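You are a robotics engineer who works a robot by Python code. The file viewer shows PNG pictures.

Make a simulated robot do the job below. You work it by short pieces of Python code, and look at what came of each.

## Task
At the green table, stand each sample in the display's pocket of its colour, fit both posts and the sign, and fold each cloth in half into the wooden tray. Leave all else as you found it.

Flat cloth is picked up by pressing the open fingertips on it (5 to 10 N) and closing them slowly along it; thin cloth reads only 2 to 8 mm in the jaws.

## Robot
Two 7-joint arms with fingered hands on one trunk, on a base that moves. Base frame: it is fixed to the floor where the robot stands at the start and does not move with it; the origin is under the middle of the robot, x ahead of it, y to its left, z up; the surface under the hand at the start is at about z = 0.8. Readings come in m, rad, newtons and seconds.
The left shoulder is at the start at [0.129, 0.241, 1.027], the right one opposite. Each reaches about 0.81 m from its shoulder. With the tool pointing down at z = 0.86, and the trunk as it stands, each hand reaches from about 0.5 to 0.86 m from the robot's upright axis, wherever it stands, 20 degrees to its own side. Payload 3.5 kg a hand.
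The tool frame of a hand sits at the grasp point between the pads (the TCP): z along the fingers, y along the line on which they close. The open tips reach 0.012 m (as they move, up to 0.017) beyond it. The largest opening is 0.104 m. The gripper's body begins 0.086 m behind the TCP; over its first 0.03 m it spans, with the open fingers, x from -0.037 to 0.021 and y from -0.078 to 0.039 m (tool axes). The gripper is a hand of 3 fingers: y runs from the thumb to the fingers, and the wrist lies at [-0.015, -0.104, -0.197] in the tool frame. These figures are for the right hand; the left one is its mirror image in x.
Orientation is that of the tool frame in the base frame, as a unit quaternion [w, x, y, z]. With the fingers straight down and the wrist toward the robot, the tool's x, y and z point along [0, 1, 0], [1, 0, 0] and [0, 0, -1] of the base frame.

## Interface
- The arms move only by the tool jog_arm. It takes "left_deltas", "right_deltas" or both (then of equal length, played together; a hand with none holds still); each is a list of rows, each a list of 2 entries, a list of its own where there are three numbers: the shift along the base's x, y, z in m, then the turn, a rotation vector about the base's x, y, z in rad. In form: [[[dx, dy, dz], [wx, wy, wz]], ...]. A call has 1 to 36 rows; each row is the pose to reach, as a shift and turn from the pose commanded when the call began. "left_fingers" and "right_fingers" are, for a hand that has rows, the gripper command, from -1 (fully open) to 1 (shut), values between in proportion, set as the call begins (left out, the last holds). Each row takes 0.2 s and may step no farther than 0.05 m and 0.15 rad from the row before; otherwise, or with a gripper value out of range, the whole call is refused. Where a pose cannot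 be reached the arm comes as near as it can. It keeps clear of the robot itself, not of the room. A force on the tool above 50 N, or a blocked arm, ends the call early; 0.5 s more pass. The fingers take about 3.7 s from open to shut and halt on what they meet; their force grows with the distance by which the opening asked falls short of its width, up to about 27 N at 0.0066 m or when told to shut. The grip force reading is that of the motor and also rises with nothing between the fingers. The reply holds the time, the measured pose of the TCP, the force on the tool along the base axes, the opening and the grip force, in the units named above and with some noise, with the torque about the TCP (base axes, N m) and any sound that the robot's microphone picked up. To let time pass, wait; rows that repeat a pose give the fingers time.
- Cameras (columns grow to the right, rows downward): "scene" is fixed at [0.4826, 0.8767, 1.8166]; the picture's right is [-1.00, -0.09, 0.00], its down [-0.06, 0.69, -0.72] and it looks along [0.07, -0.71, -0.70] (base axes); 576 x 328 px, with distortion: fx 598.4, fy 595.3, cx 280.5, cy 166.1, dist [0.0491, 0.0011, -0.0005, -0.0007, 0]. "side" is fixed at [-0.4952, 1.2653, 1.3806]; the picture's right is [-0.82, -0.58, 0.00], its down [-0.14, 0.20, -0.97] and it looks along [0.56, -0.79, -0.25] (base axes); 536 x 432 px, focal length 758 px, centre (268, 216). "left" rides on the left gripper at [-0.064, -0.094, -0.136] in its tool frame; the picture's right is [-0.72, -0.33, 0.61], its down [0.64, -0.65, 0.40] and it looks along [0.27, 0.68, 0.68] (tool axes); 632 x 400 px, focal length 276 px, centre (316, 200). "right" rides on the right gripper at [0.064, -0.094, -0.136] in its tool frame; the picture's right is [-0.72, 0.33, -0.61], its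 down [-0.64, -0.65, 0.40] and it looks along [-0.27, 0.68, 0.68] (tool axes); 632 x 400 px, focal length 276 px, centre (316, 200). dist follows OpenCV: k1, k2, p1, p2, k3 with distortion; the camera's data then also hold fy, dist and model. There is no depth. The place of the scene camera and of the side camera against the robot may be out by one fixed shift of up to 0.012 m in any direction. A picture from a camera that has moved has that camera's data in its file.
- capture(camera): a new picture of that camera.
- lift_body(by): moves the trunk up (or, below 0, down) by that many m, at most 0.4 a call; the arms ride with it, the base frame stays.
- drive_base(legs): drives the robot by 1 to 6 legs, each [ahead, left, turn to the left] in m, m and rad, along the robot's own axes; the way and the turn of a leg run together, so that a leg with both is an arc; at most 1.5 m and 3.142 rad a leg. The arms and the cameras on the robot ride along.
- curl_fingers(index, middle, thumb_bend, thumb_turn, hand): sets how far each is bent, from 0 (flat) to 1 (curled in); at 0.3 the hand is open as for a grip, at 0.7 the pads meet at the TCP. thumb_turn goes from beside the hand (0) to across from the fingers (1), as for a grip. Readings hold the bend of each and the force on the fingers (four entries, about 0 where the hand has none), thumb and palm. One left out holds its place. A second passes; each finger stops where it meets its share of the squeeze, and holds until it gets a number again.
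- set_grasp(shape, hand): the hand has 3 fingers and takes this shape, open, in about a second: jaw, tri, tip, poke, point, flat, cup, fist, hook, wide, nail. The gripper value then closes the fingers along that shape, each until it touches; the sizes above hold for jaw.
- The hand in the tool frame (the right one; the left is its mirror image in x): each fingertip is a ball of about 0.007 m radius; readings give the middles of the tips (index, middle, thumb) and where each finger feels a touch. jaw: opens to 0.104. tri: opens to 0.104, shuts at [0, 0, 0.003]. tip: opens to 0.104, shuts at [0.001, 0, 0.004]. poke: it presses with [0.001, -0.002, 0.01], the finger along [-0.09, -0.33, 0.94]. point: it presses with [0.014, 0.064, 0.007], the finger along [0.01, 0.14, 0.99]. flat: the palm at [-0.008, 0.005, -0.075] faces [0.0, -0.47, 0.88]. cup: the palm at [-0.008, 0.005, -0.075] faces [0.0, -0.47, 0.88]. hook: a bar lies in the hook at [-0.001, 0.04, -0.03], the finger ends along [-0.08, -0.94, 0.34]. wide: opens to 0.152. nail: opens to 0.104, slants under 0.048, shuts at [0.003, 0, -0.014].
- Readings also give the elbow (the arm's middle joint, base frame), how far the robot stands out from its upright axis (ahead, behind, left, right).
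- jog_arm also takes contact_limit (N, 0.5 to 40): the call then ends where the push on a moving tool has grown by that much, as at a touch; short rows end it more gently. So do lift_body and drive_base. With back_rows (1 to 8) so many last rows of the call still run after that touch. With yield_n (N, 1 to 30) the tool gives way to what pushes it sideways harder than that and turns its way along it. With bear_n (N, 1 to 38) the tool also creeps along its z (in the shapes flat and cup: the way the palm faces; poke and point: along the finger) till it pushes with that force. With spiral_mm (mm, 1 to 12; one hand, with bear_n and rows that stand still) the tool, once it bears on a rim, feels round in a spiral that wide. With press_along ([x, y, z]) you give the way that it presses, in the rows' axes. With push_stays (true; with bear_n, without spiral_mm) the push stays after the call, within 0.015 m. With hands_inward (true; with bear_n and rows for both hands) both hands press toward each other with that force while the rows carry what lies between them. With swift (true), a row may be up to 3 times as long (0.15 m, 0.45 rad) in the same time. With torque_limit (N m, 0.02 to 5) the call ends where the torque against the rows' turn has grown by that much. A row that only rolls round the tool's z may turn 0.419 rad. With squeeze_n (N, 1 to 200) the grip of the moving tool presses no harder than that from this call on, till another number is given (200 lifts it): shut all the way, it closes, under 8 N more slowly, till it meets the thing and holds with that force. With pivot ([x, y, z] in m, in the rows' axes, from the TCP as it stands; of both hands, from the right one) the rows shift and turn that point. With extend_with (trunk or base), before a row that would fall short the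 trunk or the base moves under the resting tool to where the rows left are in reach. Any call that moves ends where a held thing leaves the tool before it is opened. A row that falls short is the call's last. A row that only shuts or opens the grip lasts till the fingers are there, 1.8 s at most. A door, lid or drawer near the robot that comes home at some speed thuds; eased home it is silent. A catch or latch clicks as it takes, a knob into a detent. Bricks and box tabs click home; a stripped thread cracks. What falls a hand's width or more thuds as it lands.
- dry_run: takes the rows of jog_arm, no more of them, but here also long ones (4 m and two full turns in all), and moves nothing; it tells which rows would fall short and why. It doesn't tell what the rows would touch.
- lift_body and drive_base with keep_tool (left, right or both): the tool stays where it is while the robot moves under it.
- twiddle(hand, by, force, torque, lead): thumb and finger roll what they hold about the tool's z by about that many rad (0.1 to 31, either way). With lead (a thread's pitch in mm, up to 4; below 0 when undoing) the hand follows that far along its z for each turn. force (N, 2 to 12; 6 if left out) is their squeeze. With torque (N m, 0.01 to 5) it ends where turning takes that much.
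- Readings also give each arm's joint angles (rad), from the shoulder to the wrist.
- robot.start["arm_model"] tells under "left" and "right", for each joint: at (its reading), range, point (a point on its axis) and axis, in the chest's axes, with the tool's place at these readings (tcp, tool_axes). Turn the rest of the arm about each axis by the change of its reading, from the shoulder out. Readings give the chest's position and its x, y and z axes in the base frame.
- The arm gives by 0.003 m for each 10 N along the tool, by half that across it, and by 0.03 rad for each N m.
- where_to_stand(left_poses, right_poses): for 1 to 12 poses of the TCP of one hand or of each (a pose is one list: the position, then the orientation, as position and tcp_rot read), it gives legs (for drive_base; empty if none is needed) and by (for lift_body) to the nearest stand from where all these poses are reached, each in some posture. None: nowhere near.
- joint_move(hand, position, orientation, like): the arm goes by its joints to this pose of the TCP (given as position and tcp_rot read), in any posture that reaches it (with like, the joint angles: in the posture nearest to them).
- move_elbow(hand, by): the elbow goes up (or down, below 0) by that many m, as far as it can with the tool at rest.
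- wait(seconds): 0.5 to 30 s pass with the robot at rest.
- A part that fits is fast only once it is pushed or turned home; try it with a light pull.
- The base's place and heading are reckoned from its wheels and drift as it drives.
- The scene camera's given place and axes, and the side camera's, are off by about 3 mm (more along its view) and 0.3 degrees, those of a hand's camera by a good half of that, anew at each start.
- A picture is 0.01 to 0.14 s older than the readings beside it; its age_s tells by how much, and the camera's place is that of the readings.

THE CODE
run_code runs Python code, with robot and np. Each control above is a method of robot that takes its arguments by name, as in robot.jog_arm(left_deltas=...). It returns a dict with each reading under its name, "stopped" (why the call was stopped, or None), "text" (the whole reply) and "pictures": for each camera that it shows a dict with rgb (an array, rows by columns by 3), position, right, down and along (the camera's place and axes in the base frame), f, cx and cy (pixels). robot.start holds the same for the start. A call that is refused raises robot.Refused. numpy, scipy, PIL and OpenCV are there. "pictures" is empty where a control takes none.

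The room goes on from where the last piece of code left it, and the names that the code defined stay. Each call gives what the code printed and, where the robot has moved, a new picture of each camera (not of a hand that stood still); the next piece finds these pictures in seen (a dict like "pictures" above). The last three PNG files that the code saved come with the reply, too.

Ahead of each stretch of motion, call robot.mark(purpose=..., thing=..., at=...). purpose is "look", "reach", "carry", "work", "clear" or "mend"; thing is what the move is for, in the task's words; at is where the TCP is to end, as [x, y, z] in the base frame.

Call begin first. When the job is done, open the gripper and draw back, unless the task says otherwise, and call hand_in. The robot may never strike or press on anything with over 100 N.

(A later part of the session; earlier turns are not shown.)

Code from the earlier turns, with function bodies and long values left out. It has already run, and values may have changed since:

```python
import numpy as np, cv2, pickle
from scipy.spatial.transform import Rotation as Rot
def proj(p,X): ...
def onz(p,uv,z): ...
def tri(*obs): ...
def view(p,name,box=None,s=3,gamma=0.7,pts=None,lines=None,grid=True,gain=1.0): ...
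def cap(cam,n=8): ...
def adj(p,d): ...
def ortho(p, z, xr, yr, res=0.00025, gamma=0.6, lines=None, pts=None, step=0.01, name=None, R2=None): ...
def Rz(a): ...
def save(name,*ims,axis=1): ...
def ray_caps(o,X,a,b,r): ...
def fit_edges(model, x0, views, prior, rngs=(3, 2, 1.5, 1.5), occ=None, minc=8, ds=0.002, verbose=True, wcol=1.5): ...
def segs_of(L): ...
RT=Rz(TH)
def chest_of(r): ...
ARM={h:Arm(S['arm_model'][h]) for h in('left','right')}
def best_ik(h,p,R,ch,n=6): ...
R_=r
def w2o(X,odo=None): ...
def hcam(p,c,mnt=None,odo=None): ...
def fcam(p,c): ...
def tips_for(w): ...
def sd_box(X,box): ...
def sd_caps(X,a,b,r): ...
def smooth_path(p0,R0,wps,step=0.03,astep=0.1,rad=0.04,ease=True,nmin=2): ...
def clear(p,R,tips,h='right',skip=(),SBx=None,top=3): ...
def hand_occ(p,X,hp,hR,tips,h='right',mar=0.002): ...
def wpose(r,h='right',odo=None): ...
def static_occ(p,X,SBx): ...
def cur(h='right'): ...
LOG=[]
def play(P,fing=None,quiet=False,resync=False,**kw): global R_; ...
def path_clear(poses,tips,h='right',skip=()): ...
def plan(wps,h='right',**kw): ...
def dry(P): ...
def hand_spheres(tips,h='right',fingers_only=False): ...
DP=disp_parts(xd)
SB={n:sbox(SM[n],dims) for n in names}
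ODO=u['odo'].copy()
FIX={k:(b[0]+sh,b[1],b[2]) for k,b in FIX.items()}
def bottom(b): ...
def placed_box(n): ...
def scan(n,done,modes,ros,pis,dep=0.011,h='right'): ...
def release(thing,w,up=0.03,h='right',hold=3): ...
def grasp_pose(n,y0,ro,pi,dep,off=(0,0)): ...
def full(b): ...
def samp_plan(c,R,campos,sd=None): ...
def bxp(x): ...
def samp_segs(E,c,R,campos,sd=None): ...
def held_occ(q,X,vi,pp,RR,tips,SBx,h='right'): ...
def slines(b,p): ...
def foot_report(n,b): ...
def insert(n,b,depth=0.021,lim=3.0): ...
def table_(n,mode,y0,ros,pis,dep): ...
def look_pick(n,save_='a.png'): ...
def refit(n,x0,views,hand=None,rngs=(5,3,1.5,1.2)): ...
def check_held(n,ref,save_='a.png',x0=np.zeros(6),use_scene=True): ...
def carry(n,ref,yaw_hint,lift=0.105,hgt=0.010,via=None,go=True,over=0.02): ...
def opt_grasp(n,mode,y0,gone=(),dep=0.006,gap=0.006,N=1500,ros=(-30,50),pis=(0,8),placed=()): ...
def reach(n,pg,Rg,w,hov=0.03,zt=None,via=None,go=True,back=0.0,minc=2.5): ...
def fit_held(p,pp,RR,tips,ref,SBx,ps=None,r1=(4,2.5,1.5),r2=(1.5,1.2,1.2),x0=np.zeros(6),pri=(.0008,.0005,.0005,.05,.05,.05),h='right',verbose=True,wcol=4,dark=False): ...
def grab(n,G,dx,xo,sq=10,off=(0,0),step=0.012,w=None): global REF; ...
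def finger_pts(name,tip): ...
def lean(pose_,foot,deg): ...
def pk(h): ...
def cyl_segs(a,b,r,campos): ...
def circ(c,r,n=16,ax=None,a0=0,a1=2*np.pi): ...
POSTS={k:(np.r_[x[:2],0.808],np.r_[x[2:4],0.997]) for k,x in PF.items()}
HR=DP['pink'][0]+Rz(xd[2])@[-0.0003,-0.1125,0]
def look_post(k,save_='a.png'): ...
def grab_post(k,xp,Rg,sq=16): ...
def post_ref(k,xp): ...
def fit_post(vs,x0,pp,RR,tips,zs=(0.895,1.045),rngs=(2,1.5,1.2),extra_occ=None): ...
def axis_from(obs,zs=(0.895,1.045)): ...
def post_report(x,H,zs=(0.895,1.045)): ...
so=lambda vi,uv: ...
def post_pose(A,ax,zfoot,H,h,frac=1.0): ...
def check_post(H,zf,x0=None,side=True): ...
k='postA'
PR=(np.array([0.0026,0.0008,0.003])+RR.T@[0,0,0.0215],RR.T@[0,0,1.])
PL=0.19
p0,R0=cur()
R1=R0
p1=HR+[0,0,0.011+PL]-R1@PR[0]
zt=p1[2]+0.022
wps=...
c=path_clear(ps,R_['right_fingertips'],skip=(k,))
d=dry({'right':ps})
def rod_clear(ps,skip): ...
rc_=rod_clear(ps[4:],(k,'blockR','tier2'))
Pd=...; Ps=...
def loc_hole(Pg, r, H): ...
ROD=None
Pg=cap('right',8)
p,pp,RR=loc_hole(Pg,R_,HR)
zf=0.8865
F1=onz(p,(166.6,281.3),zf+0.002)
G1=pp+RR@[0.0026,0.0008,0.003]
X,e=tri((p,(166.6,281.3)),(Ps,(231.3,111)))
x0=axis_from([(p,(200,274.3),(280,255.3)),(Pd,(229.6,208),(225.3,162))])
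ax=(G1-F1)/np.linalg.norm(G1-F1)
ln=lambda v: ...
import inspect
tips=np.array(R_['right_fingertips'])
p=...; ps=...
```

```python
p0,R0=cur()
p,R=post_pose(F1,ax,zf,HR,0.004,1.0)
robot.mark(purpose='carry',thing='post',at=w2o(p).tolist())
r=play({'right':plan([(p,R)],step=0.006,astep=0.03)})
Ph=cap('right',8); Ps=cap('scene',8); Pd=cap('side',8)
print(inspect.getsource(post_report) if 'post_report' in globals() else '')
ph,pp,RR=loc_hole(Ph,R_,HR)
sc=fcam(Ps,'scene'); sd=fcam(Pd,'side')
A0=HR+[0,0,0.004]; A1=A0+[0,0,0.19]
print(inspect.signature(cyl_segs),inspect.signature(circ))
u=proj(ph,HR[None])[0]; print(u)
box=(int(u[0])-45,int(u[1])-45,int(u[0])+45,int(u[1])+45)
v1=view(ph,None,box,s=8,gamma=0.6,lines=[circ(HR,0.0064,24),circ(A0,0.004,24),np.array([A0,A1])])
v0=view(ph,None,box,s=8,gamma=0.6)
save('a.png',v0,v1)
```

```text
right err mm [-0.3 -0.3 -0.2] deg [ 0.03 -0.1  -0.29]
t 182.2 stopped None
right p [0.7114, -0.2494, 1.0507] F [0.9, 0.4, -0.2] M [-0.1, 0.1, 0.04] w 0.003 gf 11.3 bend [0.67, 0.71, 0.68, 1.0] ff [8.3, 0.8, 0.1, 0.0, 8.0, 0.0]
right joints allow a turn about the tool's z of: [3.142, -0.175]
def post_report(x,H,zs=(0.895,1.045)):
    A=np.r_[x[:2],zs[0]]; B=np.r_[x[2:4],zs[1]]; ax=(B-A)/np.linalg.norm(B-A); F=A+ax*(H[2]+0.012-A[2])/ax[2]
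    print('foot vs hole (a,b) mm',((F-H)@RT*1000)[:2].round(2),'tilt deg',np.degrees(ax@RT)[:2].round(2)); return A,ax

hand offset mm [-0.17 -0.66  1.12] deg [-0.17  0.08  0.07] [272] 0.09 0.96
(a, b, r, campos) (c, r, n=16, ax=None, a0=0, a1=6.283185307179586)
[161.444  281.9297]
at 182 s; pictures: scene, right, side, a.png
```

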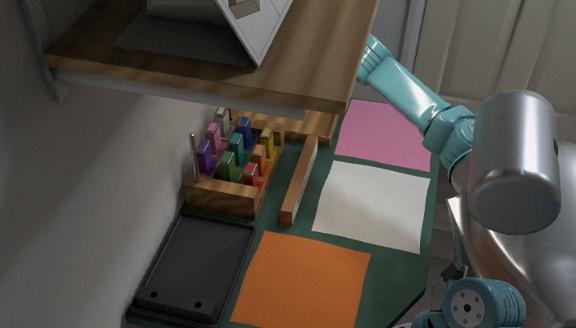

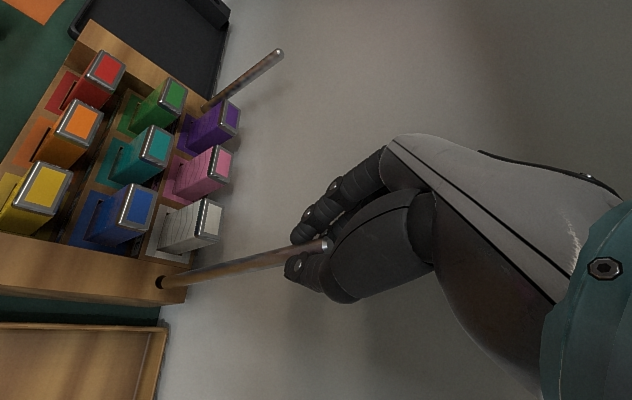

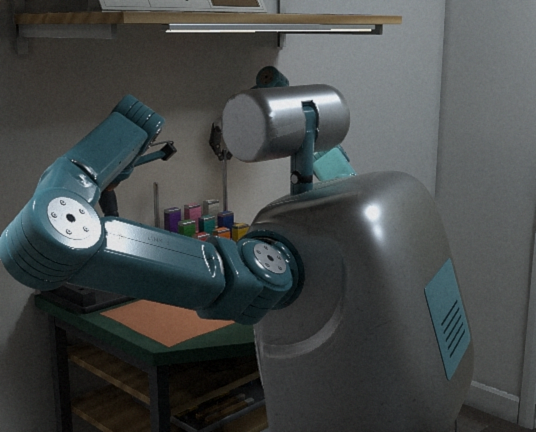

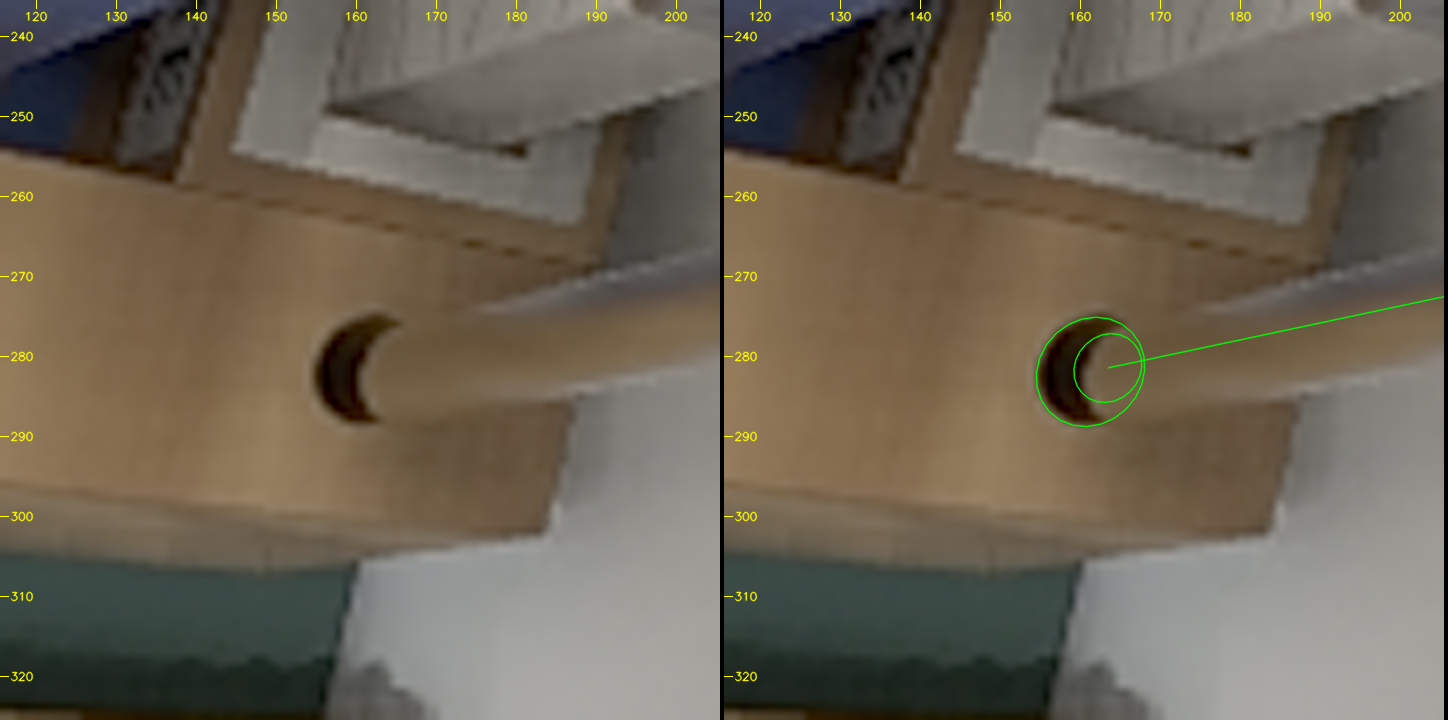

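```python
def ov(c,segs): return [np.array(s) for s in segs]
ls=lambda c:[np.array(s) for s in cyl_segs(A0+[0,0,0.002],A1,0.006,np.array(c['position']))]
u=proj(sd,np.array([A0,A1])); print(u)
v1=view(sd,None,(205,140,250,225),s=9,gamma=0.55,lines=ls(sd)); v0=view(sd,None,(205,140,250,225),s=9,gamma=0.55)
u=proj(sc,np.array([A0,A1])); print(u)
b=(int(u[0,0])-20,int(u[0,1])-25,int(u[0,0])+25,int(u[0,1])+17)
v2=view(sc,None,b,s=12,gamma=0.55,lines=ls(sc)+[circ(HR,0.0064,24)]); v3=view(sc,None,b,s=12,gamma=0.55)
save('a.png',v0,v1); save('b.png',v3,v2)
save('c.png',view(ph,None,(145,225,345,305),s=6,gamma=0.6,lines=ls(ph)))
```

```text
[[225.7162 220.0654]
 [224.682  148.6776]]
[[229.3305 117.2429]
 [224.1039  51.8903]]
at 182 s; pictures: a.png, b.png, c.png
```

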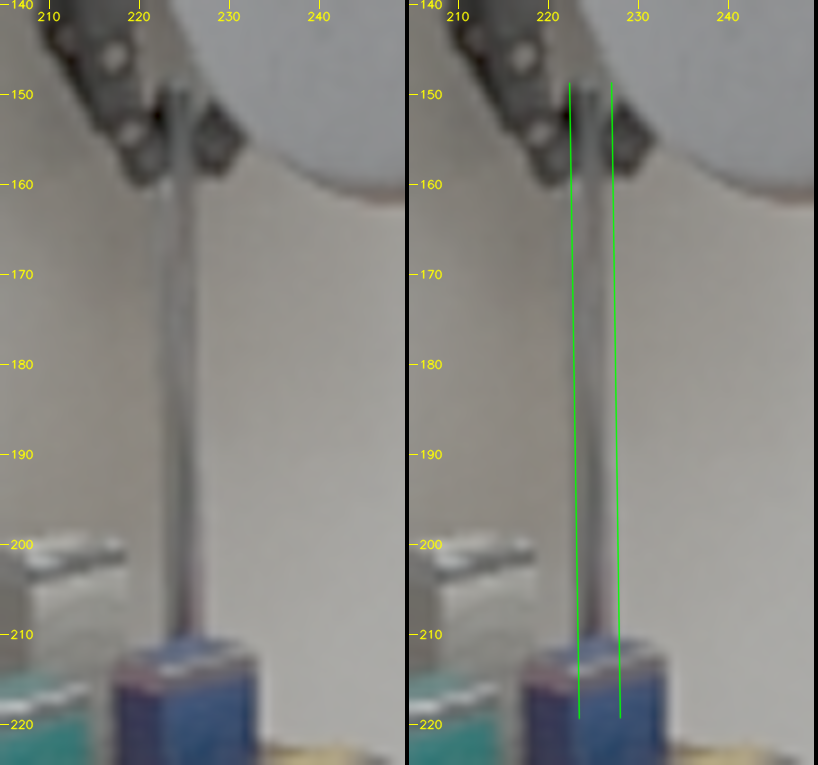

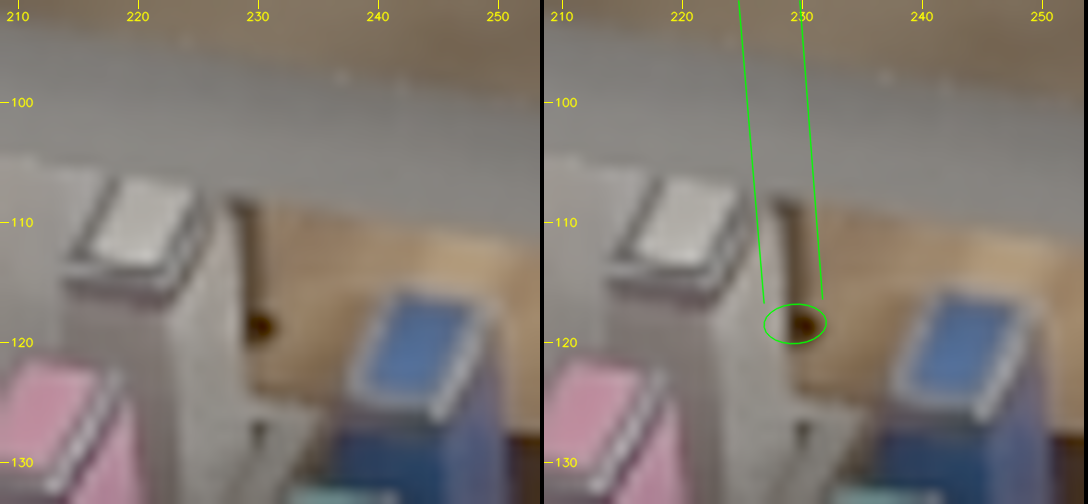

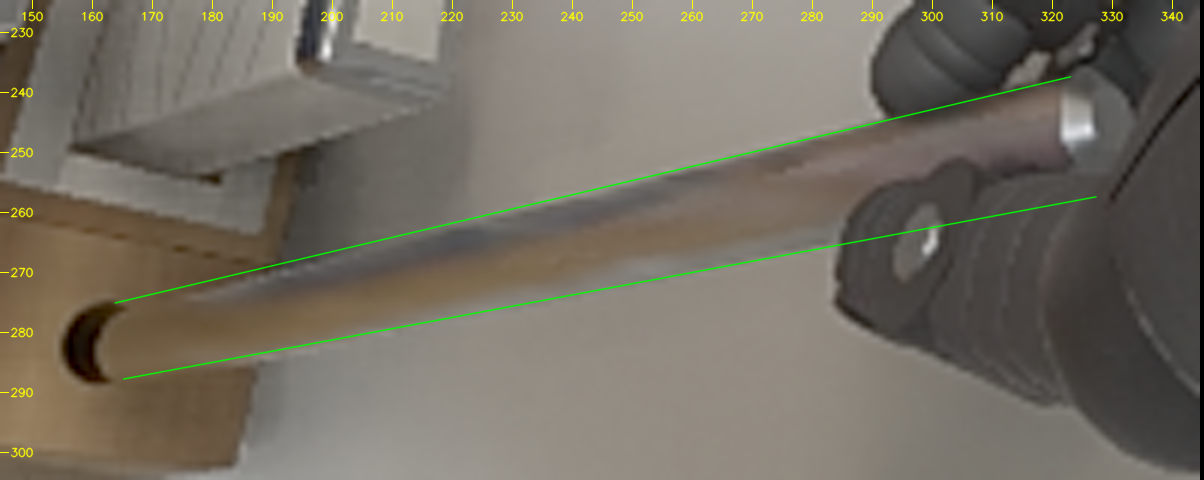

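```python
p0,R0=cur(); da=RT@np.array([-0.0012,0,0])
ps=[(p0+da+[0,0,-0.002],R0)]+[(p0+da*0.9+[0,0,-z],R0) for z in(0.005,0.008,0.012)]+[(p0+da*0.6+[0,0,-z],R0) for z in np.arange(0.017,0.0581,0.005)]
robot.mark(purpose='carry',thing='post',at=w2o(p0+[0,0,-0.054]).tolist())
r=play({'right':ps},contact_limit=5)
print(r['right_position'][2]-1.0507)
```

```text
right err mm [-0.7 -0.2 50.4] deg [ 0.03 -0.1  -0.29]
t 183.7 stopped stopped in row 5 (right hand): the force on the tool changed by as much as was asked; the commanded pose now lies on the row's line, as far along as the tool got
right p [0.7103, -0.2491, 1.0443] F [0.9, 0.2, 1.7] M [-0.05, 0.13, 0.06] w 0.0042 gf 10.7 bend [0.68, 0.71, 0.68, 1.0] ff [9.4, 0.6, 0.0, 0.1, 9.0, 0.0]
right joints allow a turn about the tool's z of: [3.142, -0.175] | stopped in row 5 (right hand): the force on the tool changed by as much as was asked; the commanded pose now lies on the row's line, as far along as the tool got
-0.006399999999999961
at 184 s; pictures: scene, right, side
```

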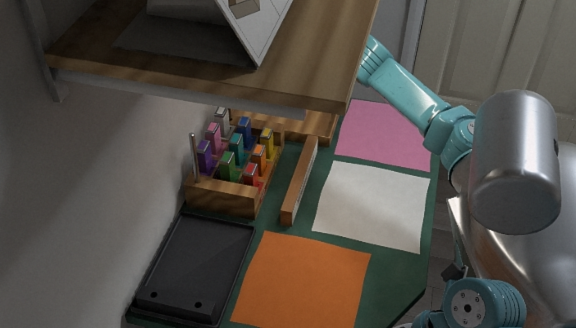

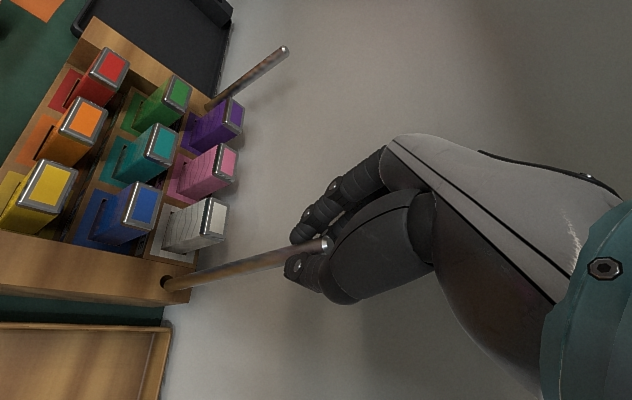

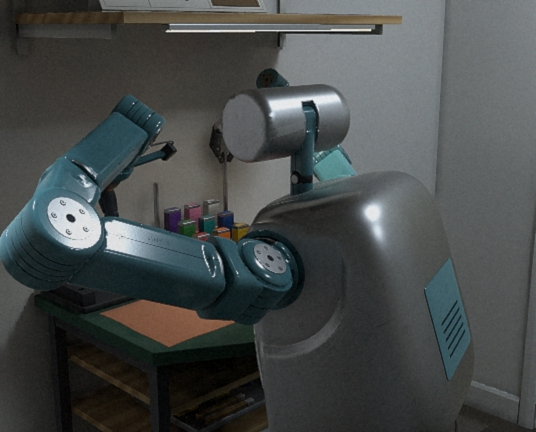

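```python
Ph=cap('right',8); Ps=cap('scene',8); Pd=cap('side',8)
ph,pp,RR=loc_hole(Ph,R_,HR)
sc=fcam(Ps,'scene'); sd=fcam(Pd,'side')
A0=HR+[0,0,-0.001]; A1=A0+[0,0,0.19]
u=proj(ph,HR[None])[0]; print(u)
box=(int(u[0])-20,int(u[1])-20,int(u[0])+30,int(u[1])+20)
v1=view(ph,None,box,s=14,gamma=0.5,lines=[circ(HR,0.0064,24)]+ls(ph))
v0=view(ph,None,box,s=14,gamma=0.5)
save('a.png',v0,v1)
u=proj(sc,np.array([A0,A1])); b=(int(u[0,0])-20,int(u[0,1])-25,int(u[0,0])+25,int(u[0,1])+17)
v2=view(sc,None,b,s=12,gamma=0.55,lines=ls(sc)+[circ(HR,0.0064,24)]); v3=view(sc,None,b,s=12,gamma=0.55)
save('b.png',v3,v2,view(sd,None,(205,145,245,215),s=7,gamma=0.55,lines=ls(sd)))
save('c.png',view(ph,None,(145,225,345,305),s=6,gamma=0.6,lines=ls(ph)))
```

```text
hand offset mm [-0.06 -0.55  1.09] deg [-0.16  0.11  0.06] [267] 0.09 0.94
[166.0044 281.541 ]
at 184 s; pictures: a.png, b.png, c.png
```

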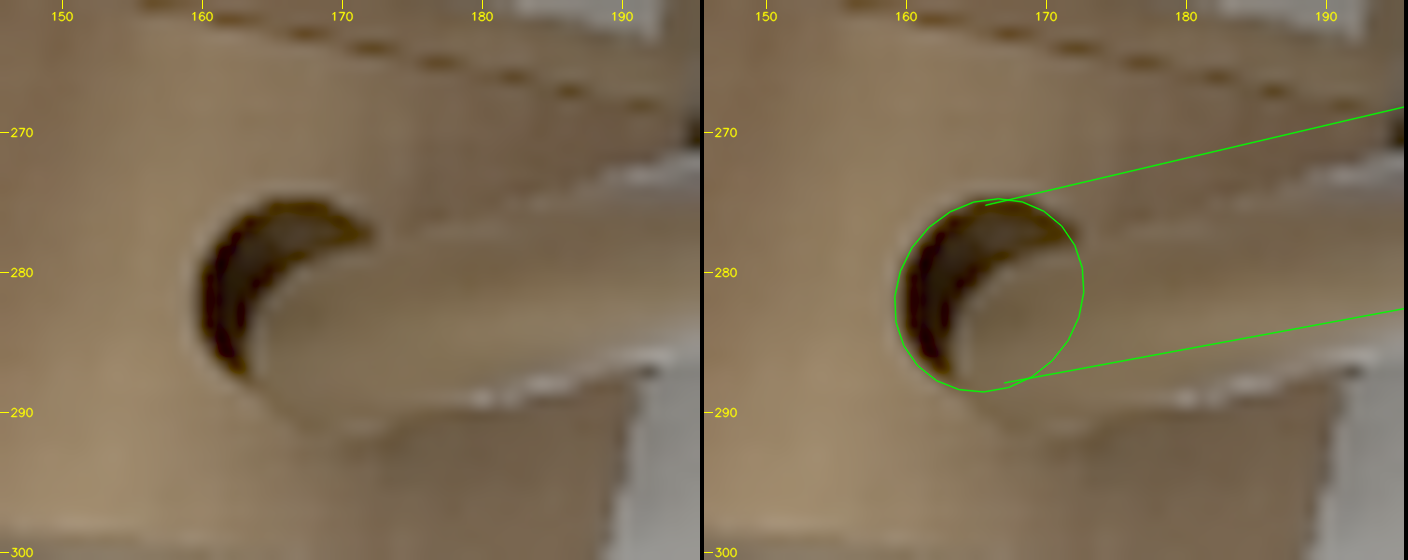

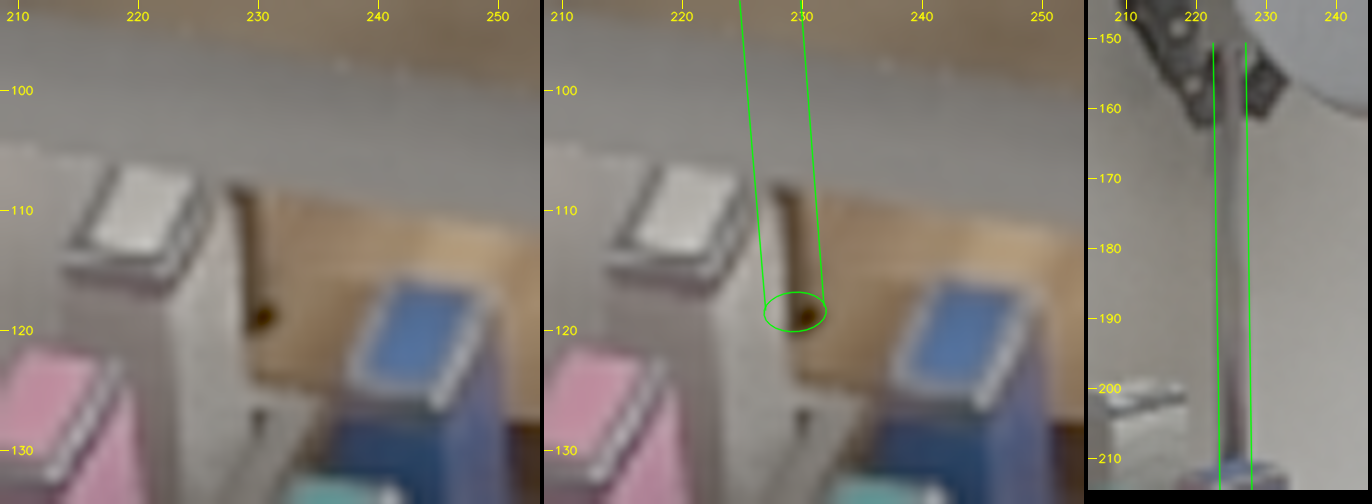

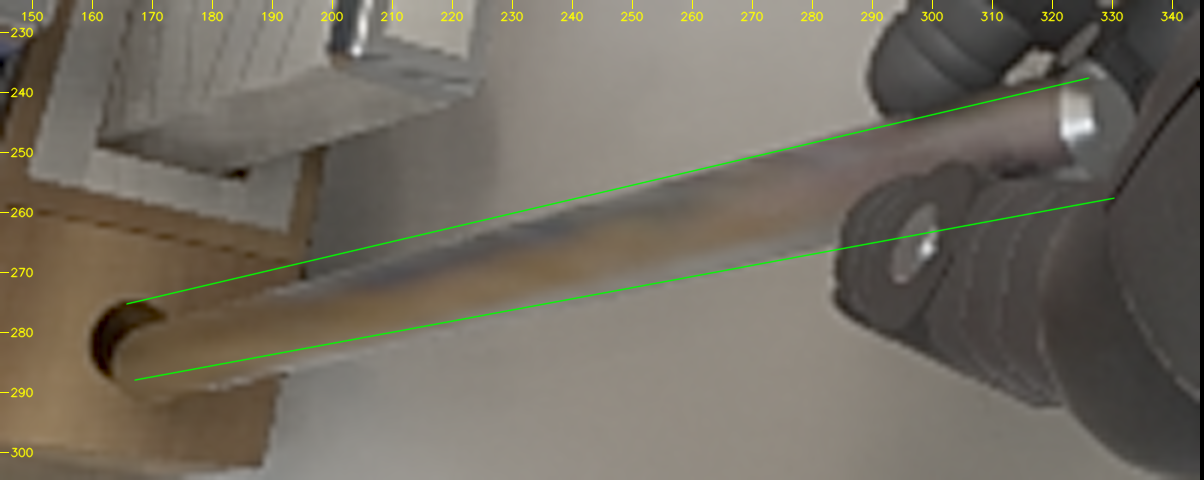

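```python
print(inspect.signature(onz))
Fc=onz(ph,(169.4,284.5),HR[2]+0.002); print(((Fc-HR)@RT*1000).round(2))
top=onz(ph,(327,245.5),HR[2]+0.190); print(((top-HR)@RT*1000).round(2))
v1=view(ph,None,box,s=14,gamma=0.5,lines=[circ(HR,0.0064,24),circ(Fc,0.006,24)])
save('a.png',v1)
print(R_['right_touch'],R_['right_fingertips'])
pp_,RR_=wpose(R_); print('swing dir (tool x, y in table frame)',(RR_[:,0]@RT).round(2),(RR_[:,1]@RT).round(2))
```

```text
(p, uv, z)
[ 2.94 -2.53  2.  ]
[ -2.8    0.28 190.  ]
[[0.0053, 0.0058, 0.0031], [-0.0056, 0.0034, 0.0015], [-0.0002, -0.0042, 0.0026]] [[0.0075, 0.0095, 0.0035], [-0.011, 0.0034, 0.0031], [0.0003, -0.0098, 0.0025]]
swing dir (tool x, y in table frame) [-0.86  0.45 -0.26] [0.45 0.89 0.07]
at 184 s; pictures: a.png
```

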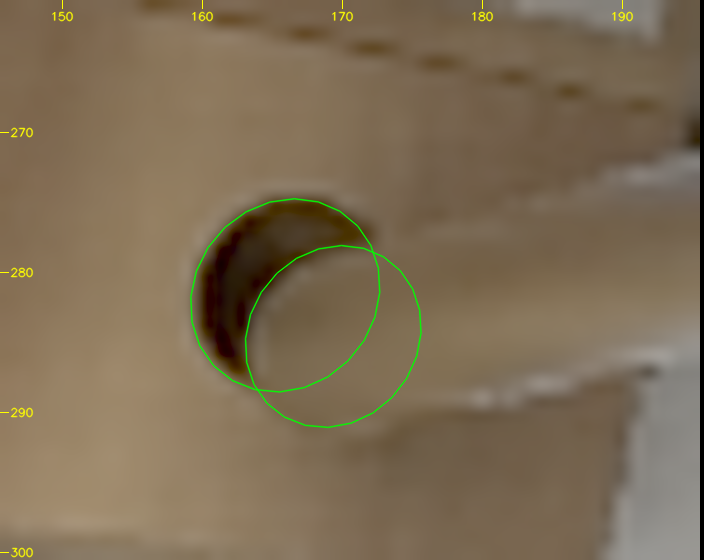

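```python
p0,R0=cur()
T=HR+RT@np.array([-0.0012,0.0003,0.19]); axn=(T-Fc)/np.linalg.norm(T-Fc)
Ht=HR+RT@np.array([-0.0006,0.0004,0])
p,R=post_pose(Fc,axn,HR[2],Ht,0.0,1.0)
print((p-p0)@RT*1000, np.degrees(Rot.from_matrix(R@R0.T).magnitude()))
ps=[(p0+[0,0,0.002],R0),(p+[0,0,0.0025],R),(p+[0,0,0.001],R)]+[(p+[0,0,-z],R) for z in np.arange(0.003,0.0541,0.005)]
robot.mark(purpose='mend',thing='post',at=w2o(p+[0,0,-0.05]).tolist())
r=play({'right':ps},contact_limit=6)
print(r['right_position'][2]-1.0443)
```

```text
[0.1451 0.4115 0.0205] 1.5270013506741402
right err mm [-0.8  0.5  2.7] deg [ 0.26 -0.08 -0.07]
t 187.0 stopped None
right p [0.7097, -0.2482, 0.994] F [1.6, 0.0, 5.8] M [-0.07, 0.19, 0.08] w 0.0036 gf 11.4 bend [0.68, 0.71, 0.68, 1.0] ff [9.2, 0.7, 0.0, 0.0, 9.3, 0.0]
right joints allow a turn about the tool's z of: [3.316, -0.175]
-0.05030000000000001
at 187 s; pictures: scene, right, side
```

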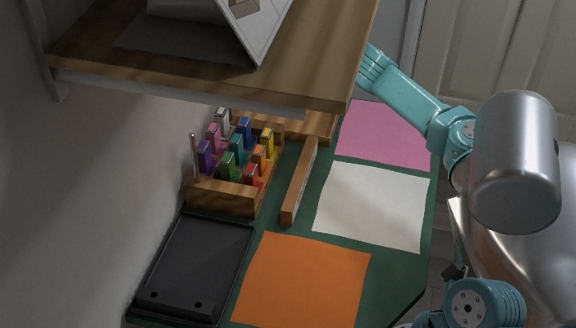

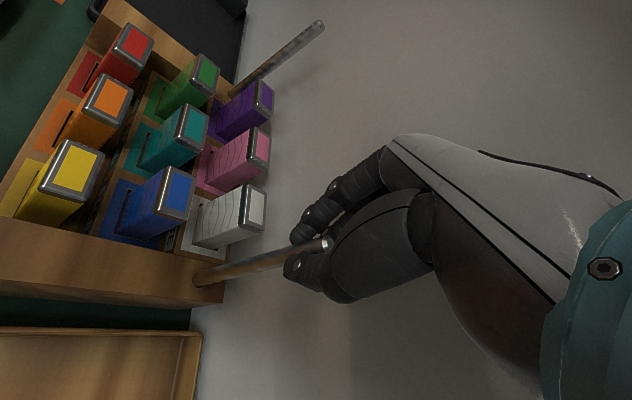

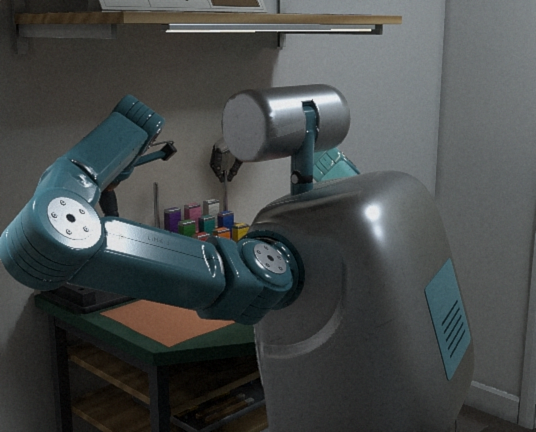

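```python
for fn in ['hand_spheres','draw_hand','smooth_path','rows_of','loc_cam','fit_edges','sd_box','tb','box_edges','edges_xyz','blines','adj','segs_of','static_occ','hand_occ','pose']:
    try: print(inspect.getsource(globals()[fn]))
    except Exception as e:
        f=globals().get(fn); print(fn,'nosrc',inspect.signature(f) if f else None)
A=ARM['right']; print([k for k in dir(A) if not k.startswith('_')]); print(A.rg); 
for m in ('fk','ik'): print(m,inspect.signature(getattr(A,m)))
print(FIX.keys(), FIX['sign'], FIX['wall'])
seenb={}
for l in LOG:
    if 'right_bend' in l and l.get('right_shape')=='jaw': seenb[tuple(l['right_bend'])]=(l['right_fingertips'],l['right_grip_width'],l['right_finger forces'])
for k in sorted(seenb): print(k,seenb[k])
```

```text
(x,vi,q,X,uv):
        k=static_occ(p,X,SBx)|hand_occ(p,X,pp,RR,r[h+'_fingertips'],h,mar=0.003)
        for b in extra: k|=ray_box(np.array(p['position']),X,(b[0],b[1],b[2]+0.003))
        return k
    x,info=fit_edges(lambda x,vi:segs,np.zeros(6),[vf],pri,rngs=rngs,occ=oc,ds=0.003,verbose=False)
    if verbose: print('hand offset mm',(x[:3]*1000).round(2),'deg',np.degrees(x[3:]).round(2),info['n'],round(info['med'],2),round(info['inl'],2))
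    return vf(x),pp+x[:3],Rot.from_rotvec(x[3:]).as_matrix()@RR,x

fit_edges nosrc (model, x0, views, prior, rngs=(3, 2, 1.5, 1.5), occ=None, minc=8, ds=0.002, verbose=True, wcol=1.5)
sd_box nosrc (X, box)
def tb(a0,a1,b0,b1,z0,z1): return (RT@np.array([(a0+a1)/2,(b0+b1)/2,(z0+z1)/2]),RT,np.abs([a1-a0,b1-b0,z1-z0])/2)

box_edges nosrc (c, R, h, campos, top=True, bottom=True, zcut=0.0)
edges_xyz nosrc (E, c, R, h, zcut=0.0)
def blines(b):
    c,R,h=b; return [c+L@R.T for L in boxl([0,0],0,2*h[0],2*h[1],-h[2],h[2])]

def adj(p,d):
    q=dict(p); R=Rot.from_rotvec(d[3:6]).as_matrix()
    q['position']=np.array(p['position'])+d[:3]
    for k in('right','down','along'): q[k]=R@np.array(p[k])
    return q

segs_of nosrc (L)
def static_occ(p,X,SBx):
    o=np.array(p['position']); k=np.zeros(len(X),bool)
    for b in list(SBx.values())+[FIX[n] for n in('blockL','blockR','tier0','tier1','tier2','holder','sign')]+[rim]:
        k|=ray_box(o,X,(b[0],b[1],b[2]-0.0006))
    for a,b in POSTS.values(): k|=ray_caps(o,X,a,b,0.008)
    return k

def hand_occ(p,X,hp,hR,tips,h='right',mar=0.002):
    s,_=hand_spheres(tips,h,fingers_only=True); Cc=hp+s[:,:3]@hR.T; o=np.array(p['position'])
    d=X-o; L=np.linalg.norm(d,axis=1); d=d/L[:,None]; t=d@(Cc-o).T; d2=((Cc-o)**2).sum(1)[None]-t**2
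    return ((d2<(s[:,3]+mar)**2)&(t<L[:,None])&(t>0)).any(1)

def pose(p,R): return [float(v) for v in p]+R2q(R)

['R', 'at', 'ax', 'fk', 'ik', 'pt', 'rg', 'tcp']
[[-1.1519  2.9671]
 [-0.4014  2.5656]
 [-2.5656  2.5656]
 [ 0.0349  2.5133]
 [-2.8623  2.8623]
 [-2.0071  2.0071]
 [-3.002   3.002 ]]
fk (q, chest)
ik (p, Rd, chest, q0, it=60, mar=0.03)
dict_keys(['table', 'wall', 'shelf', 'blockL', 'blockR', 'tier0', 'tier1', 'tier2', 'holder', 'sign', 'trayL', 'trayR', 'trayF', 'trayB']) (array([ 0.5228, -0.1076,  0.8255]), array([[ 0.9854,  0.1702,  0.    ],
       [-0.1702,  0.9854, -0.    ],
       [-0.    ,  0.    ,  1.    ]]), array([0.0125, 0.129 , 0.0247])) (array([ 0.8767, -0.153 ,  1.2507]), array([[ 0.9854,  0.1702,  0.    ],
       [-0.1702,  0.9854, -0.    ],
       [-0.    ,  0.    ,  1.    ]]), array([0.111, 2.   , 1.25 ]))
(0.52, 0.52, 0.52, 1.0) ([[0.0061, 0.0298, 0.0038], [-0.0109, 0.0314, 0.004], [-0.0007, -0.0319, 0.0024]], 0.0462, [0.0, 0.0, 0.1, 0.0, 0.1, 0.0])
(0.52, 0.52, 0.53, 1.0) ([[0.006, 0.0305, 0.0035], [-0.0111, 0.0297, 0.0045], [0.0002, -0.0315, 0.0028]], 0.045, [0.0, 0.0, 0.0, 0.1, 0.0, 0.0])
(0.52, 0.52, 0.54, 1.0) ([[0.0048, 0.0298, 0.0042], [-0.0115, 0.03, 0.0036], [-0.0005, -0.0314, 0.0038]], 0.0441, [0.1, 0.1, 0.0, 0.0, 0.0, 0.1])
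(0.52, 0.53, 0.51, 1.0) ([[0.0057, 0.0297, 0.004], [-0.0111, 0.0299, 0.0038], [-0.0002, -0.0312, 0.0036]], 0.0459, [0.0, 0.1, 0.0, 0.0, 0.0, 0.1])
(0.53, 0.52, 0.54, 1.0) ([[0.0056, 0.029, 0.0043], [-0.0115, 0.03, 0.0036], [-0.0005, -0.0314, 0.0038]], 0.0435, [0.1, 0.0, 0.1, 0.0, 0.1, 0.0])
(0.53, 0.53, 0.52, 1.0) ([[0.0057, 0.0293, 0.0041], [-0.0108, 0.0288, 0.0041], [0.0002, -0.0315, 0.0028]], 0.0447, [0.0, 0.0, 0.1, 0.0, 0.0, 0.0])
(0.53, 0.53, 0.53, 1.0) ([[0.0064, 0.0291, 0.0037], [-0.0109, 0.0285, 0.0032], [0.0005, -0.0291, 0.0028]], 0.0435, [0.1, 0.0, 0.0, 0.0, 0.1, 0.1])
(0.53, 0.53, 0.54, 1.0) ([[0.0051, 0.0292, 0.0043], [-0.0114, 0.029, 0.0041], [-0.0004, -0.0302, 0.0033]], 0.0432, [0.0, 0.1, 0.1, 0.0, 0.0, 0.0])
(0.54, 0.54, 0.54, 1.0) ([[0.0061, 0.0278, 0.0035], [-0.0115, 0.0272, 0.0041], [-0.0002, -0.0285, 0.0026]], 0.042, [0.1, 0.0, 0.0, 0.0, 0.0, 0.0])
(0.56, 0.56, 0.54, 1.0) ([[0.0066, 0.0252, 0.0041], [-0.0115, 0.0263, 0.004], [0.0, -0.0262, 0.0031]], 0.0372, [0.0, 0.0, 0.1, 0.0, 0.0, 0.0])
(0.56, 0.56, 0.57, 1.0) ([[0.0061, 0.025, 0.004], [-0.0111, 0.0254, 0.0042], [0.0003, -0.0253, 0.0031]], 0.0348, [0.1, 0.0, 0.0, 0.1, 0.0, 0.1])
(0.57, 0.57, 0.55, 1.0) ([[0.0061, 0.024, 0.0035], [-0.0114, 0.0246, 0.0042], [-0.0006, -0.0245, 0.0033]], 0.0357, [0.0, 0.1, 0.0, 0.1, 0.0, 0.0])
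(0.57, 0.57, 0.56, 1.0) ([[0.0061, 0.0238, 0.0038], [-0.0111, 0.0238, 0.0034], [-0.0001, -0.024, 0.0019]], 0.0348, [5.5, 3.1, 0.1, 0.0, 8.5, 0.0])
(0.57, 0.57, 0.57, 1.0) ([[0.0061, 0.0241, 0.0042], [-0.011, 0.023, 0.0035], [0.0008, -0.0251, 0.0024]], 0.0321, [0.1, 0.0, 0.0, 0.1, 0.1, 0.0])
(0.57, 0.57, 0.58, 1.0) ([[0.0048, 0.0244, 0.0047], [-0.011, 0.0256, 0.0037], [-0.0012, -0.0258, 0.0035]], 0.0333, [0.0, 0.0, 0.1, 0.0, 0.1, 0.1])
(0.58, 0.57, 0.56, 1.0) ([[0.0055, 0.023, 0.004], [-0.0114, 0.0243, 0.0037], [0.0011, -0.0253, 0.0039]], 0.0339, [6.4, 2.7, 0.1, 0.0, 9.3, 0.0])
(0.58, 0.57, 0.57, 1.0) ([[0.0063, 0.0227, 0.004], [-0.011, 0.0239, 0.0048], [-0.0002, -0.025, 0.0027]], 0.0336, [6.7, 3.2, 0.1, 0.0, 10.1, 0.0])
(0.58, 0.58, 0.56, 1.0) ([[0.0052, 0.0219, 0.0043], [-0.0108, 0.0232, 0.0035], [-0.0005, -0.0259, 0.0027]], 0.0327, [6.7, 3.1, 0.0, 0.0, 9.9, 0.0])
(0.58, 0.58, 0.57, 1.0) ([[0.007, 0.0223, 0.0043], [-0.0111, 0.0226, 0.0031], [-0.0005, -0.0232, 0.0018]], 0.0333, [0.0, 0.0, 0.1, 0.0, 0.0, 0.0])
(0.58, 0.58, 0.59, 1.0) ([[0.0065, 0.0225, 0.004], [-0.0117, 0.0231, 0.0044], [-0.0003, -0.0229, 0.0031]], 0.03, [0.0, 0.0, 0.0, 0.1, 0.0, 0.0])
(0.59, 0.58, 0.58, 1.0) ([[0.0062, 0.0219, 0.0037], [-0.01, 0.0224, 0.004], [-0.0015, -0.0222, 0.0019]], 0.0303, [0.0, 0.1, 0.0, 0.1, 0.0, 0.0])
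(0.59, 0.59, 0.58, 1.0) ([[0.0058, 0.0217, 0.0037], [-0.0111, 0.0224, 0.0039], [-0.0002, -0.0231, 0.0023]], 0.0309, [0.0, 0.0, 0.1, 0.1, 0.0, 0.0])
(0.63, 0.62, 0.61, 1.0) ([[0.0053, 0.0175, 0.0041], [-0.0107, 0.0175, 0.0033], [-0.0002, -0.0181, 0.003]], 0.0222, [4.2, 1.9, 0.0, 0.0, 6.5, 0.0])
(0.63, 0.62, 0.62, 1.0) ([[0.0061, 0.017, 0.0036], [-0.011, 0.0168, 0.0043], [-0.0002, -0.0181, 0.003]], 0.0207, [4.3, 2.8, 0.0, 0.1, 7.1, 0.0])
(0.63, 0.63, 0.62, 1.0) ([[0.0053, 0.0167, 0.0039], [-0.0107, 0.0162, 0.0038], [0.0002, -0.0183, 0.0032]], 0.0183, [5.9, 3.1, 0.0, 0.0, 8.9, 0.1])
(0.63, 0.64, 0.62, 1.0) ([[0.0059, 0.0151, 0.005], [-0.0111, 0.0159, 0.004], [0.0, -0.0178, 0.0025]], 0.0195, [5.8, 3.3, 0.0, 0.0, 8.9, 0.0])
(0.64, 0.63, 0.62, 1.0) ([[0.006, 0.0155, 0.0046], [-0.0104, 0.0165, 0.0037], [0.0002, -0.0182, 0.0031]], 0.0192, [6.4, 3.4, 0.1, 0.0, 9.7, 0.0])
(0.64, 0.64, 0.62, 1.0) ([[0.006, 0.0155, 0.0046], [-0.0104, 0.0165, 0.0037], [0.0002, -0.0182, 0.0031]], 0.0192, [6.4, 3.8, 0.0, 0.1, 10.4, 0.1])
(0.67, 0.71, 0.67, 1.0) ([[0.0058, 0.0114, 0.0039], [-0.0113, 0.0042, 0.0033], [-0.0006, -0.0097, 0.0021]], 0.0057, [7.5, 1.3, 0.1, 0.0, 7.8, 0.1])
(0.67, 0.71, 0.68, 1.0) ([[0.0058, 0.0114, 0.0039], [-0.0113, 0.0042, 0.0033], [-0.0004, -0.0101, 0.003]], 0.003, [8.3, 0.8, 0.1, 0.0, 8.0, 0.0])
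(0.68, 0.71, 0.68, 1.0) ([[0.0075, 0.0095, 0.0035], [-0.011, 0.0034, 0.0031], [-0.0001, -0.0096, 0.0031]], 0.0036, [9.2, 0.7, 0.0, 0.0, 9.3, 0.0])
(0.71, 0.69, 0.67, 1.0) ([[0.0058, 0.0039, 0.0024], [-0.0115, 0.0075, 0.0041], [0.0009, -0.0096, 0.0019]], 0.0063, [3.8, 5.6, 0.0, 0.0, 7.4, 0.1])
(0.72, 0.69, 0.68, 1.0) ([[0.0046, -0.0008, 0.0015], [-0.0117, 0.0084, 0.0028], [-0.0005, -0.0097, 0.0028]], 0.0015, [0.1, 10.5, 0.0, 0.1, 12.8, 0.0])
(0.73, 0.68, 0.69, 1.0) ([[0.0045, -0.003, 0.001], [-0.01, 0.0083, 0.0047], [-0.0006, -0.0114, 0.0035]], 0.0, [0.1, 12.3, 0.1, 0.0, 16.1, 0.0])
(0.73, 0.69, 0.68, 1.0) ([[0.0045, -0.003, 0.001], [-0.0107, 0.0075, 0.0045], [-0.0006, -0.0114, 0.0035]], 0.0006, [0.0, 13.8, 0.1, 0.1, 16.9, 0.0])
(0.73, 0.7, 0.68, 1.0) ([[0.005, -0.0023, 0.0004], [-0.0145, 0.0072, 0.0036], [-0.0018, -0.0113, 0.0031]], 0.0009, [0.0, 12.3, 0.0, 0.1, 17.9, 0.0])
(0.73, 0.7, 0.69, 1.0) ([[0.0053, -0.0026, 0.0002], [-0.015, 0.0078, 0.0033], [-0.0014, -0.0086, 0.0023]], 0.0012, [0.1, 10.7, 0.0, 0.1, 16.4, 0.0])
at 187 s; pictures: none, as the robot has not moved
```

```python
s,lab=hand_spheres(tips_for(0.025),'right')
import collections
d=collections.OrderedDict()
for l,x in zip(lab,s): d.setdefault(l,[]).append(x)
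for l,v in d.items(): v=np.array(v); print(l,len(v),v[0].round(4),v[-1].round(4))
```

```text
index0 10 [ 0.012   0.0273 -0.07    0.011 ] [ 0.01    0.036  -0.0316  0.0095]
index1 7 [ 0.01    0.036  -0.0316  0.0095] [ 0.0081  0.0304 -0.0069  0.0085]
index2 4 [ 0.0081  0.0304 -0.0069  0.0085] [0.006  0.0195 0.004  0.007 ]
middle0 12 [-0.014   0.0342 -0.076   0.011 ] [-0.013   0.043  -0.0325  0.0095]
middle1 8 [-0.013   0.043  -0.0325  0.0095] [-0.0119  0.032  -0.0055  0.0085]
middle2 5 [-0.0119  0.032  -0.0055  0.0085] [-0.011   0.0195  0.005   0.007 ]
thumb0 10 [ 0.002  -0.0238 -0.08    0.016 ] [ 0.001  -0.0382 -0.0461  0.012 ]
thumb1 9 [ 0.001  -0.0382 -0.0461  0.012 ] [ 0.0009 -0.0291 -0.0125  0.009 ]
thumb2 5 [ 0.0009 -0.0291 -0.0125  0.009 ] [ 0.    -0.02   0.004  0.007]
palm 57 [-0.016  0.026 -0.08   0.012] [ 0.012 -0.04  -0.115  0.016]
flange 19 [-0.012 -0.062 -0.138  0.037] [-0.015 -0.104 -0.197  0.047]
cam 3 [ 0.066 -0.101 -0.143  0.019] [ 0.068 -0.108 -0.15   0.019]
camarm 19 [ 0.066 -0.106 -0.148  0.009] [ 0.    -0.07  -0.145  0.009]
(pr, r, SBx, extra=(), pri=(0.0012, 0.0012, 0.0008, 0.002, 0.002, 0.003), h='right', verbose=True, rngs=(2.5, 1.5, 1.2))
at 187 s; pictures: none, as the robot has not moved
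```

```python
def tips_asym(yf,yt,zt=0.003): return np.array([[0.006,yf,0.004],[-0.011,yf,0.004],[0,yt,zt]])
def sign_grip(yt,zt,pitch,th=0.025,r=0.007):
    # returns finger y for contact, centre (tool), extent beyond sign centre toward wall, friction angle
    c,s_=np.cos(np.radians(pitch)),np.sin(np.radians(pitch))
    n=np.array([0,c,s_])  # wall direction in tool axes
    up=np.array([0,s_,-c])
    T=np.array([0,yt,zt]); yf=(th+2*r+T@n-0.004*s_)/c
    Fg=np.array([0,yf,0.004]); C=(T+Fg)/2
    sp,lab=hand_spheres(tips_asym(yf,yt,zt)); ext=((sp[:,:3]-C)@n+sp[:,3])
    dz=(Fg-T)@up
    return yf,C,ext.max(),lab[ext.argmax()],np.degrees(np.arctan2(dz,th))
for yt,zt in((-0.020,0.003),(-0.012,0.003),(-0.008,0.003),(-0.001,0.001),(0.005,-0.002)):
    for pt in(5,10,14,18,22):
        yf,C,e,l,fa=sign_grip(yt,zt,pt); print(yt,zt,pt,'yf %.4f wall gap %.1f mm %s fric angle %.1f'%(yf,(0.0405-e)*1000,l,fa))
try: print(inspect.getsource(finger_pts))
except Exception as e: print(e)
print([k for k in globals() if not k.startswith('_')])
```

```text
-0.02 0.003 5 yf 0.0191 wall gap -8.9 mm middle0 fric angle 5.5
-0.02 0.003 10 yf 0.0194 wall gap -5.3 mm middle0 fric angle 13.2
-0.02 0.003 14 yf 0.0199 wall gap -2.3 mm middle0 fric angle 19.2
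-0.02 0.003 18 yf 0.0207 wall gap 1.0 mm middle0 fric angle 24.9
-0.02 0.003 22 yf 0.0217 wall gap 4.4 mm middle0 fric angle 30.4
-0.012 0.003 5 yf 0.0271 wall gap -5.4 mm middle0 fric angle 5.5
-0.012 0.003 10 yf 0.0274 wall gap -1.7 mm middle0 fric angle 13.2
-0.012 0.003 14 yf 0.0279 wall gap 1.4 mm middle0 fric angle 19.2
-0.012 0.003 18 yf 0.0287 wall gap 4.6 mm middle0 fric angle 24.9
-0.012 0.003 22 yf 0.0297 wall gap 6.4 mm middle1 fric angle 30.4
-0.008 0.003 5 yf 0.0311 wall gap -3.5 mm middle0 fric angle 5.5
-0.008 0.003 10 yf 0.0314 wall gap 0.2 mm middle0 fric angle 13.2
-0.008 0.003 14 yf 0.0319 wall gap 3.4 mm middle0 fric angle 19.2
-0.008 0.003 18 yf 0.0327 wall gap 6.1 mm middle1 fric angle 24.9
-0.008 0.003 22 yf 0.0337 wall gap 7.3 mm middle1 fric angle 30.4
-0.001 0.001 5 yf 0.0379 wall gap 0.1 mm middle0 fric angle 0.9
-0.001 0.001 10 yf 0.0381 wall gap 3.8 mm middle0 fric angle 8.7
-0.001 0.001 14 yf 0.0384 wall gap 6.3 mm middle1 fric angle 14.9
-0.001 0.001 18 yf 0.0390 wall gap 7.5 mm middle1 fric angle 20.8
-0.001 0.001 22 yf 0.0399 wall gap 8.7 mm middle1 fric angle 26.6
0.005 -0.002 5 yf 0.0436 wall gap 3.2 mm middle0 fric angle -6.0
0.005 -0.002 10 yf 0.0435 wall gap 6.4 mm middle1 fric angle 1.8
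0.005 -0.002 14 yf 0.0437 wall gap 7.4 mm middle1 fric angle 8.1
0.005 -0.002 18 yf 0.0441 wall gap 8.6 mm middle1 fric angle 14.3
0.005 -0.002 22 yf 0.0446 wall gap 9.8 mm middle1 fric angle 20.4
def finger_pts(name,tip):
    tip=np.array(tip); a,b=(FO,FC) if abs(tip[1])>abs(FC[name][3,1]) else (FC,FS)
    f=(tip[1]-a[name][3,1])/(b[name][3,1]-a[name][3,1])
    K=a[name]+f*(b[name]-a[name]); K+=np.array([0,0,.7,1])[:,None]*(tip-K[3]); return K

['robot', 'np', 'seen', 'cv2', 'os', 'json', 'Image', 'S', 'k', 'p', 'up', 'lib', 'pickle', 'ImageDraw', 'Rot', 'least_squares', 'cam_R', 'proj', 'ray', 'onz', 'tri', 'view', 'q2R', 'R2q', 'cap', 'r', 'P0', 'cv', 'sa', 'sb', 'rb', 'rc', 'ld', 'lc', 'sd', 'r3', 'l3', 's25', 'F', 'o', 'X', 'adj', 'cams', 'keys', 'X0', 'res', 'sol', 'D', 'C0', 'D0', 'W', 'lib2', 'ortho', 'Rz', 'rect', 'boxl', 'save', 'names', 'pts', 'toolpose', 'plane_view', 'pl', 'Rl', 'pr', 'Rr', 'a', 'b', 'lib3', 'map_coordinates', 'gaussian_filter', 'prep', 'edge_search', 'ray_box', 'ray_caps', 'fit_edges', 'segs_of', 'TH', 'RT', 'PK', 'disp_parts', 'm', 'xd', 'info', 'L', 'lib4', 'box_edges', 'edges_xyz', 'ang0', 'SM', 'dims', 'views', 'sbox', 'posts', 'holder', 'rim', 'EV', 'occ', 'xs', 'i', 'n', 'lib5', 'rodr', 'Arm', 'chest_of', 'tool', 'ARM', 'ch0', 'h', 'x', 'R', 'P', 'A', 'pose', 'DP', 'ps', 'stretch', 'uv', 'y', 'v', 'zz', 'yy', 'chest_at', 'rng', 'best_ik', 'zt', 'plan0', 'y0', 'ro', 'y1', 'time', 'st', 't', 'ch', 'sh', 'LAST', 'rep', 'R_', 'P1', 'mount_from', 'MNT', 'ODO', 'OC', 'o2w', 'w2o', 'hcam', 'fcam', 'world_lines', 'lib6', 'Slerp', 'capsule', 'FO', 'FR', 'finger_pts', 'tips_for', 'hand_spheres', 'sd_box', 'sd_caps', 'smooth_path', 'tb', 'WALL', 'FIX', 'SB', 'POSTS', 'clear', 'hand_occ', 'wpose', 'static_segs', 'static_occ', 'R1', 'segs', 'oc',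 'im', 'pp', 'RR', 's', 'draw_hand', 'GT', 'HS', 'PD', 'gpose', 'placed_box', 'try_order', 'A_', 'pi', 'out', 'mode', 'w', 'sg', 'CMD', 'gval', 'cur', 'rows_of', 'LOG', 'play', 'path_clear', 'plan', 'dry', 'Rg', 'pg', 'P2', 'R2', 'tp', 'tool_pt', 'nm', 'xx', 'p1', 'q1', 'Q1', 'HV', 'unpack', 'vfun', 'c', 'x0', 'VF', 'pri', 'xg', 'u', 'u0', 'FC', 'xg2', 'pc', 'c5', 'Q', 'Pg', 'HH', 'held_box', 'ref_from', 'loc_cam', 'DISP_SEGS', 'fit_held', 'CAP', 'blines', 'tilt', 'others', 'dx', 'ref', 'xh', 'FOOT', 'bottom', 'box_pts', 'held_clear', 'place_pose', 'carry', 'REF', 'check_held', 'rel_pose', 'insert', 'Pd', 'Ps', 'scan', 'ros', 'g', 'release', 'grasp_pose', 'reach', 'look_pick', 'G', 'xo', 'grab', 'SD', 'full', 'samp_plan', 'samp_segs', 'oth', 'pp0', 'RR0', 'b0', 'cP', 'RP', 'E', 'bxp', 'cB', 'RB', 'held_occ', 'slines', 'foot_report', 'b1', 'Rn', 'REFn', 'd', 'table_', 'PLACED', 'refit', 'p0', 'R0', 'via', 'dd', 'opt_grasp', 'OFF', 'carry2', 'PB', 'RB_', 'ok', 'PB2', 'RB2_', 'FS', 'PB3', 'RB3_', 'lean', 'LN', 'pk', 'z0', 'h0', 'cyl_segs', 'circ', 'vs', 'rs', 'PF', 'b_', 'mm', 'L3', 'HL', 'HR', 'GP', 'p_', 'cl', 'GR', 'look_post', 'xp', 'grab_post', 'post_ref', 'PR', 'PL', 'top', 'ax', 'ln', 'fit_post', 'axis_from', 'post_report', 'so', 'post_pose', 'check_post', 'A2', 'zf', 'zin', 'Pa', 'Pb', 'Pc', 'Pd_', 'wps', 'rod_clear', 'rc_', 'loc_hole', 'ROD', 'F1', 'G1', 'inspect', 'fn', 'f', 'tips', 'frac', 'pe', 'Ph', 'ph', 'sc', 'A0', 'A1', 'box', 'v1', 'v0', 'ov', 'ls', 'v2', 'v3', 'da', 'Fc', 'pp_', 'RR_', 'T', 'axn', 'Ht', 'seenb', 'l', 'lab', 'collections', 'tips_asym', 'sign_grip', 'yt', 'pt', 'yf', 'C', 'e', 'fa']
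at 187 s; pictures: none, as the robot has not moved
```

```python
Ps=cap('scene',16); Pd=cap('side',16); sc=fcam(Ps,'scene'); sd=fcam(Pd,'side')
def grid(z,as_,bs_):
    L=[]
    for a in as_: L.append(np.array([RT@[a,b,z] for b in np.linspace(bs_[0],bs_[-1],30)]))
    for b in bs_: L.append(np.array([RT@[a,b,z] for a in np.linspace(as_[0],as_[-1],30)]))
    return L
save('a.png',view(sc,None,(300,0,576,328),s=4,gamma=0.5))
save('b.png',view(sd,None,(0,0,536,432),s=2.5,gamma=0.5))
save('c.png',ortho(sc,0.0,(-0.9,0.9),(-1.8,0.3),res=0.002,R2=RT,step=0.1))
```

```text
at 187 s; pictures: a.png, b.png, c.png
```

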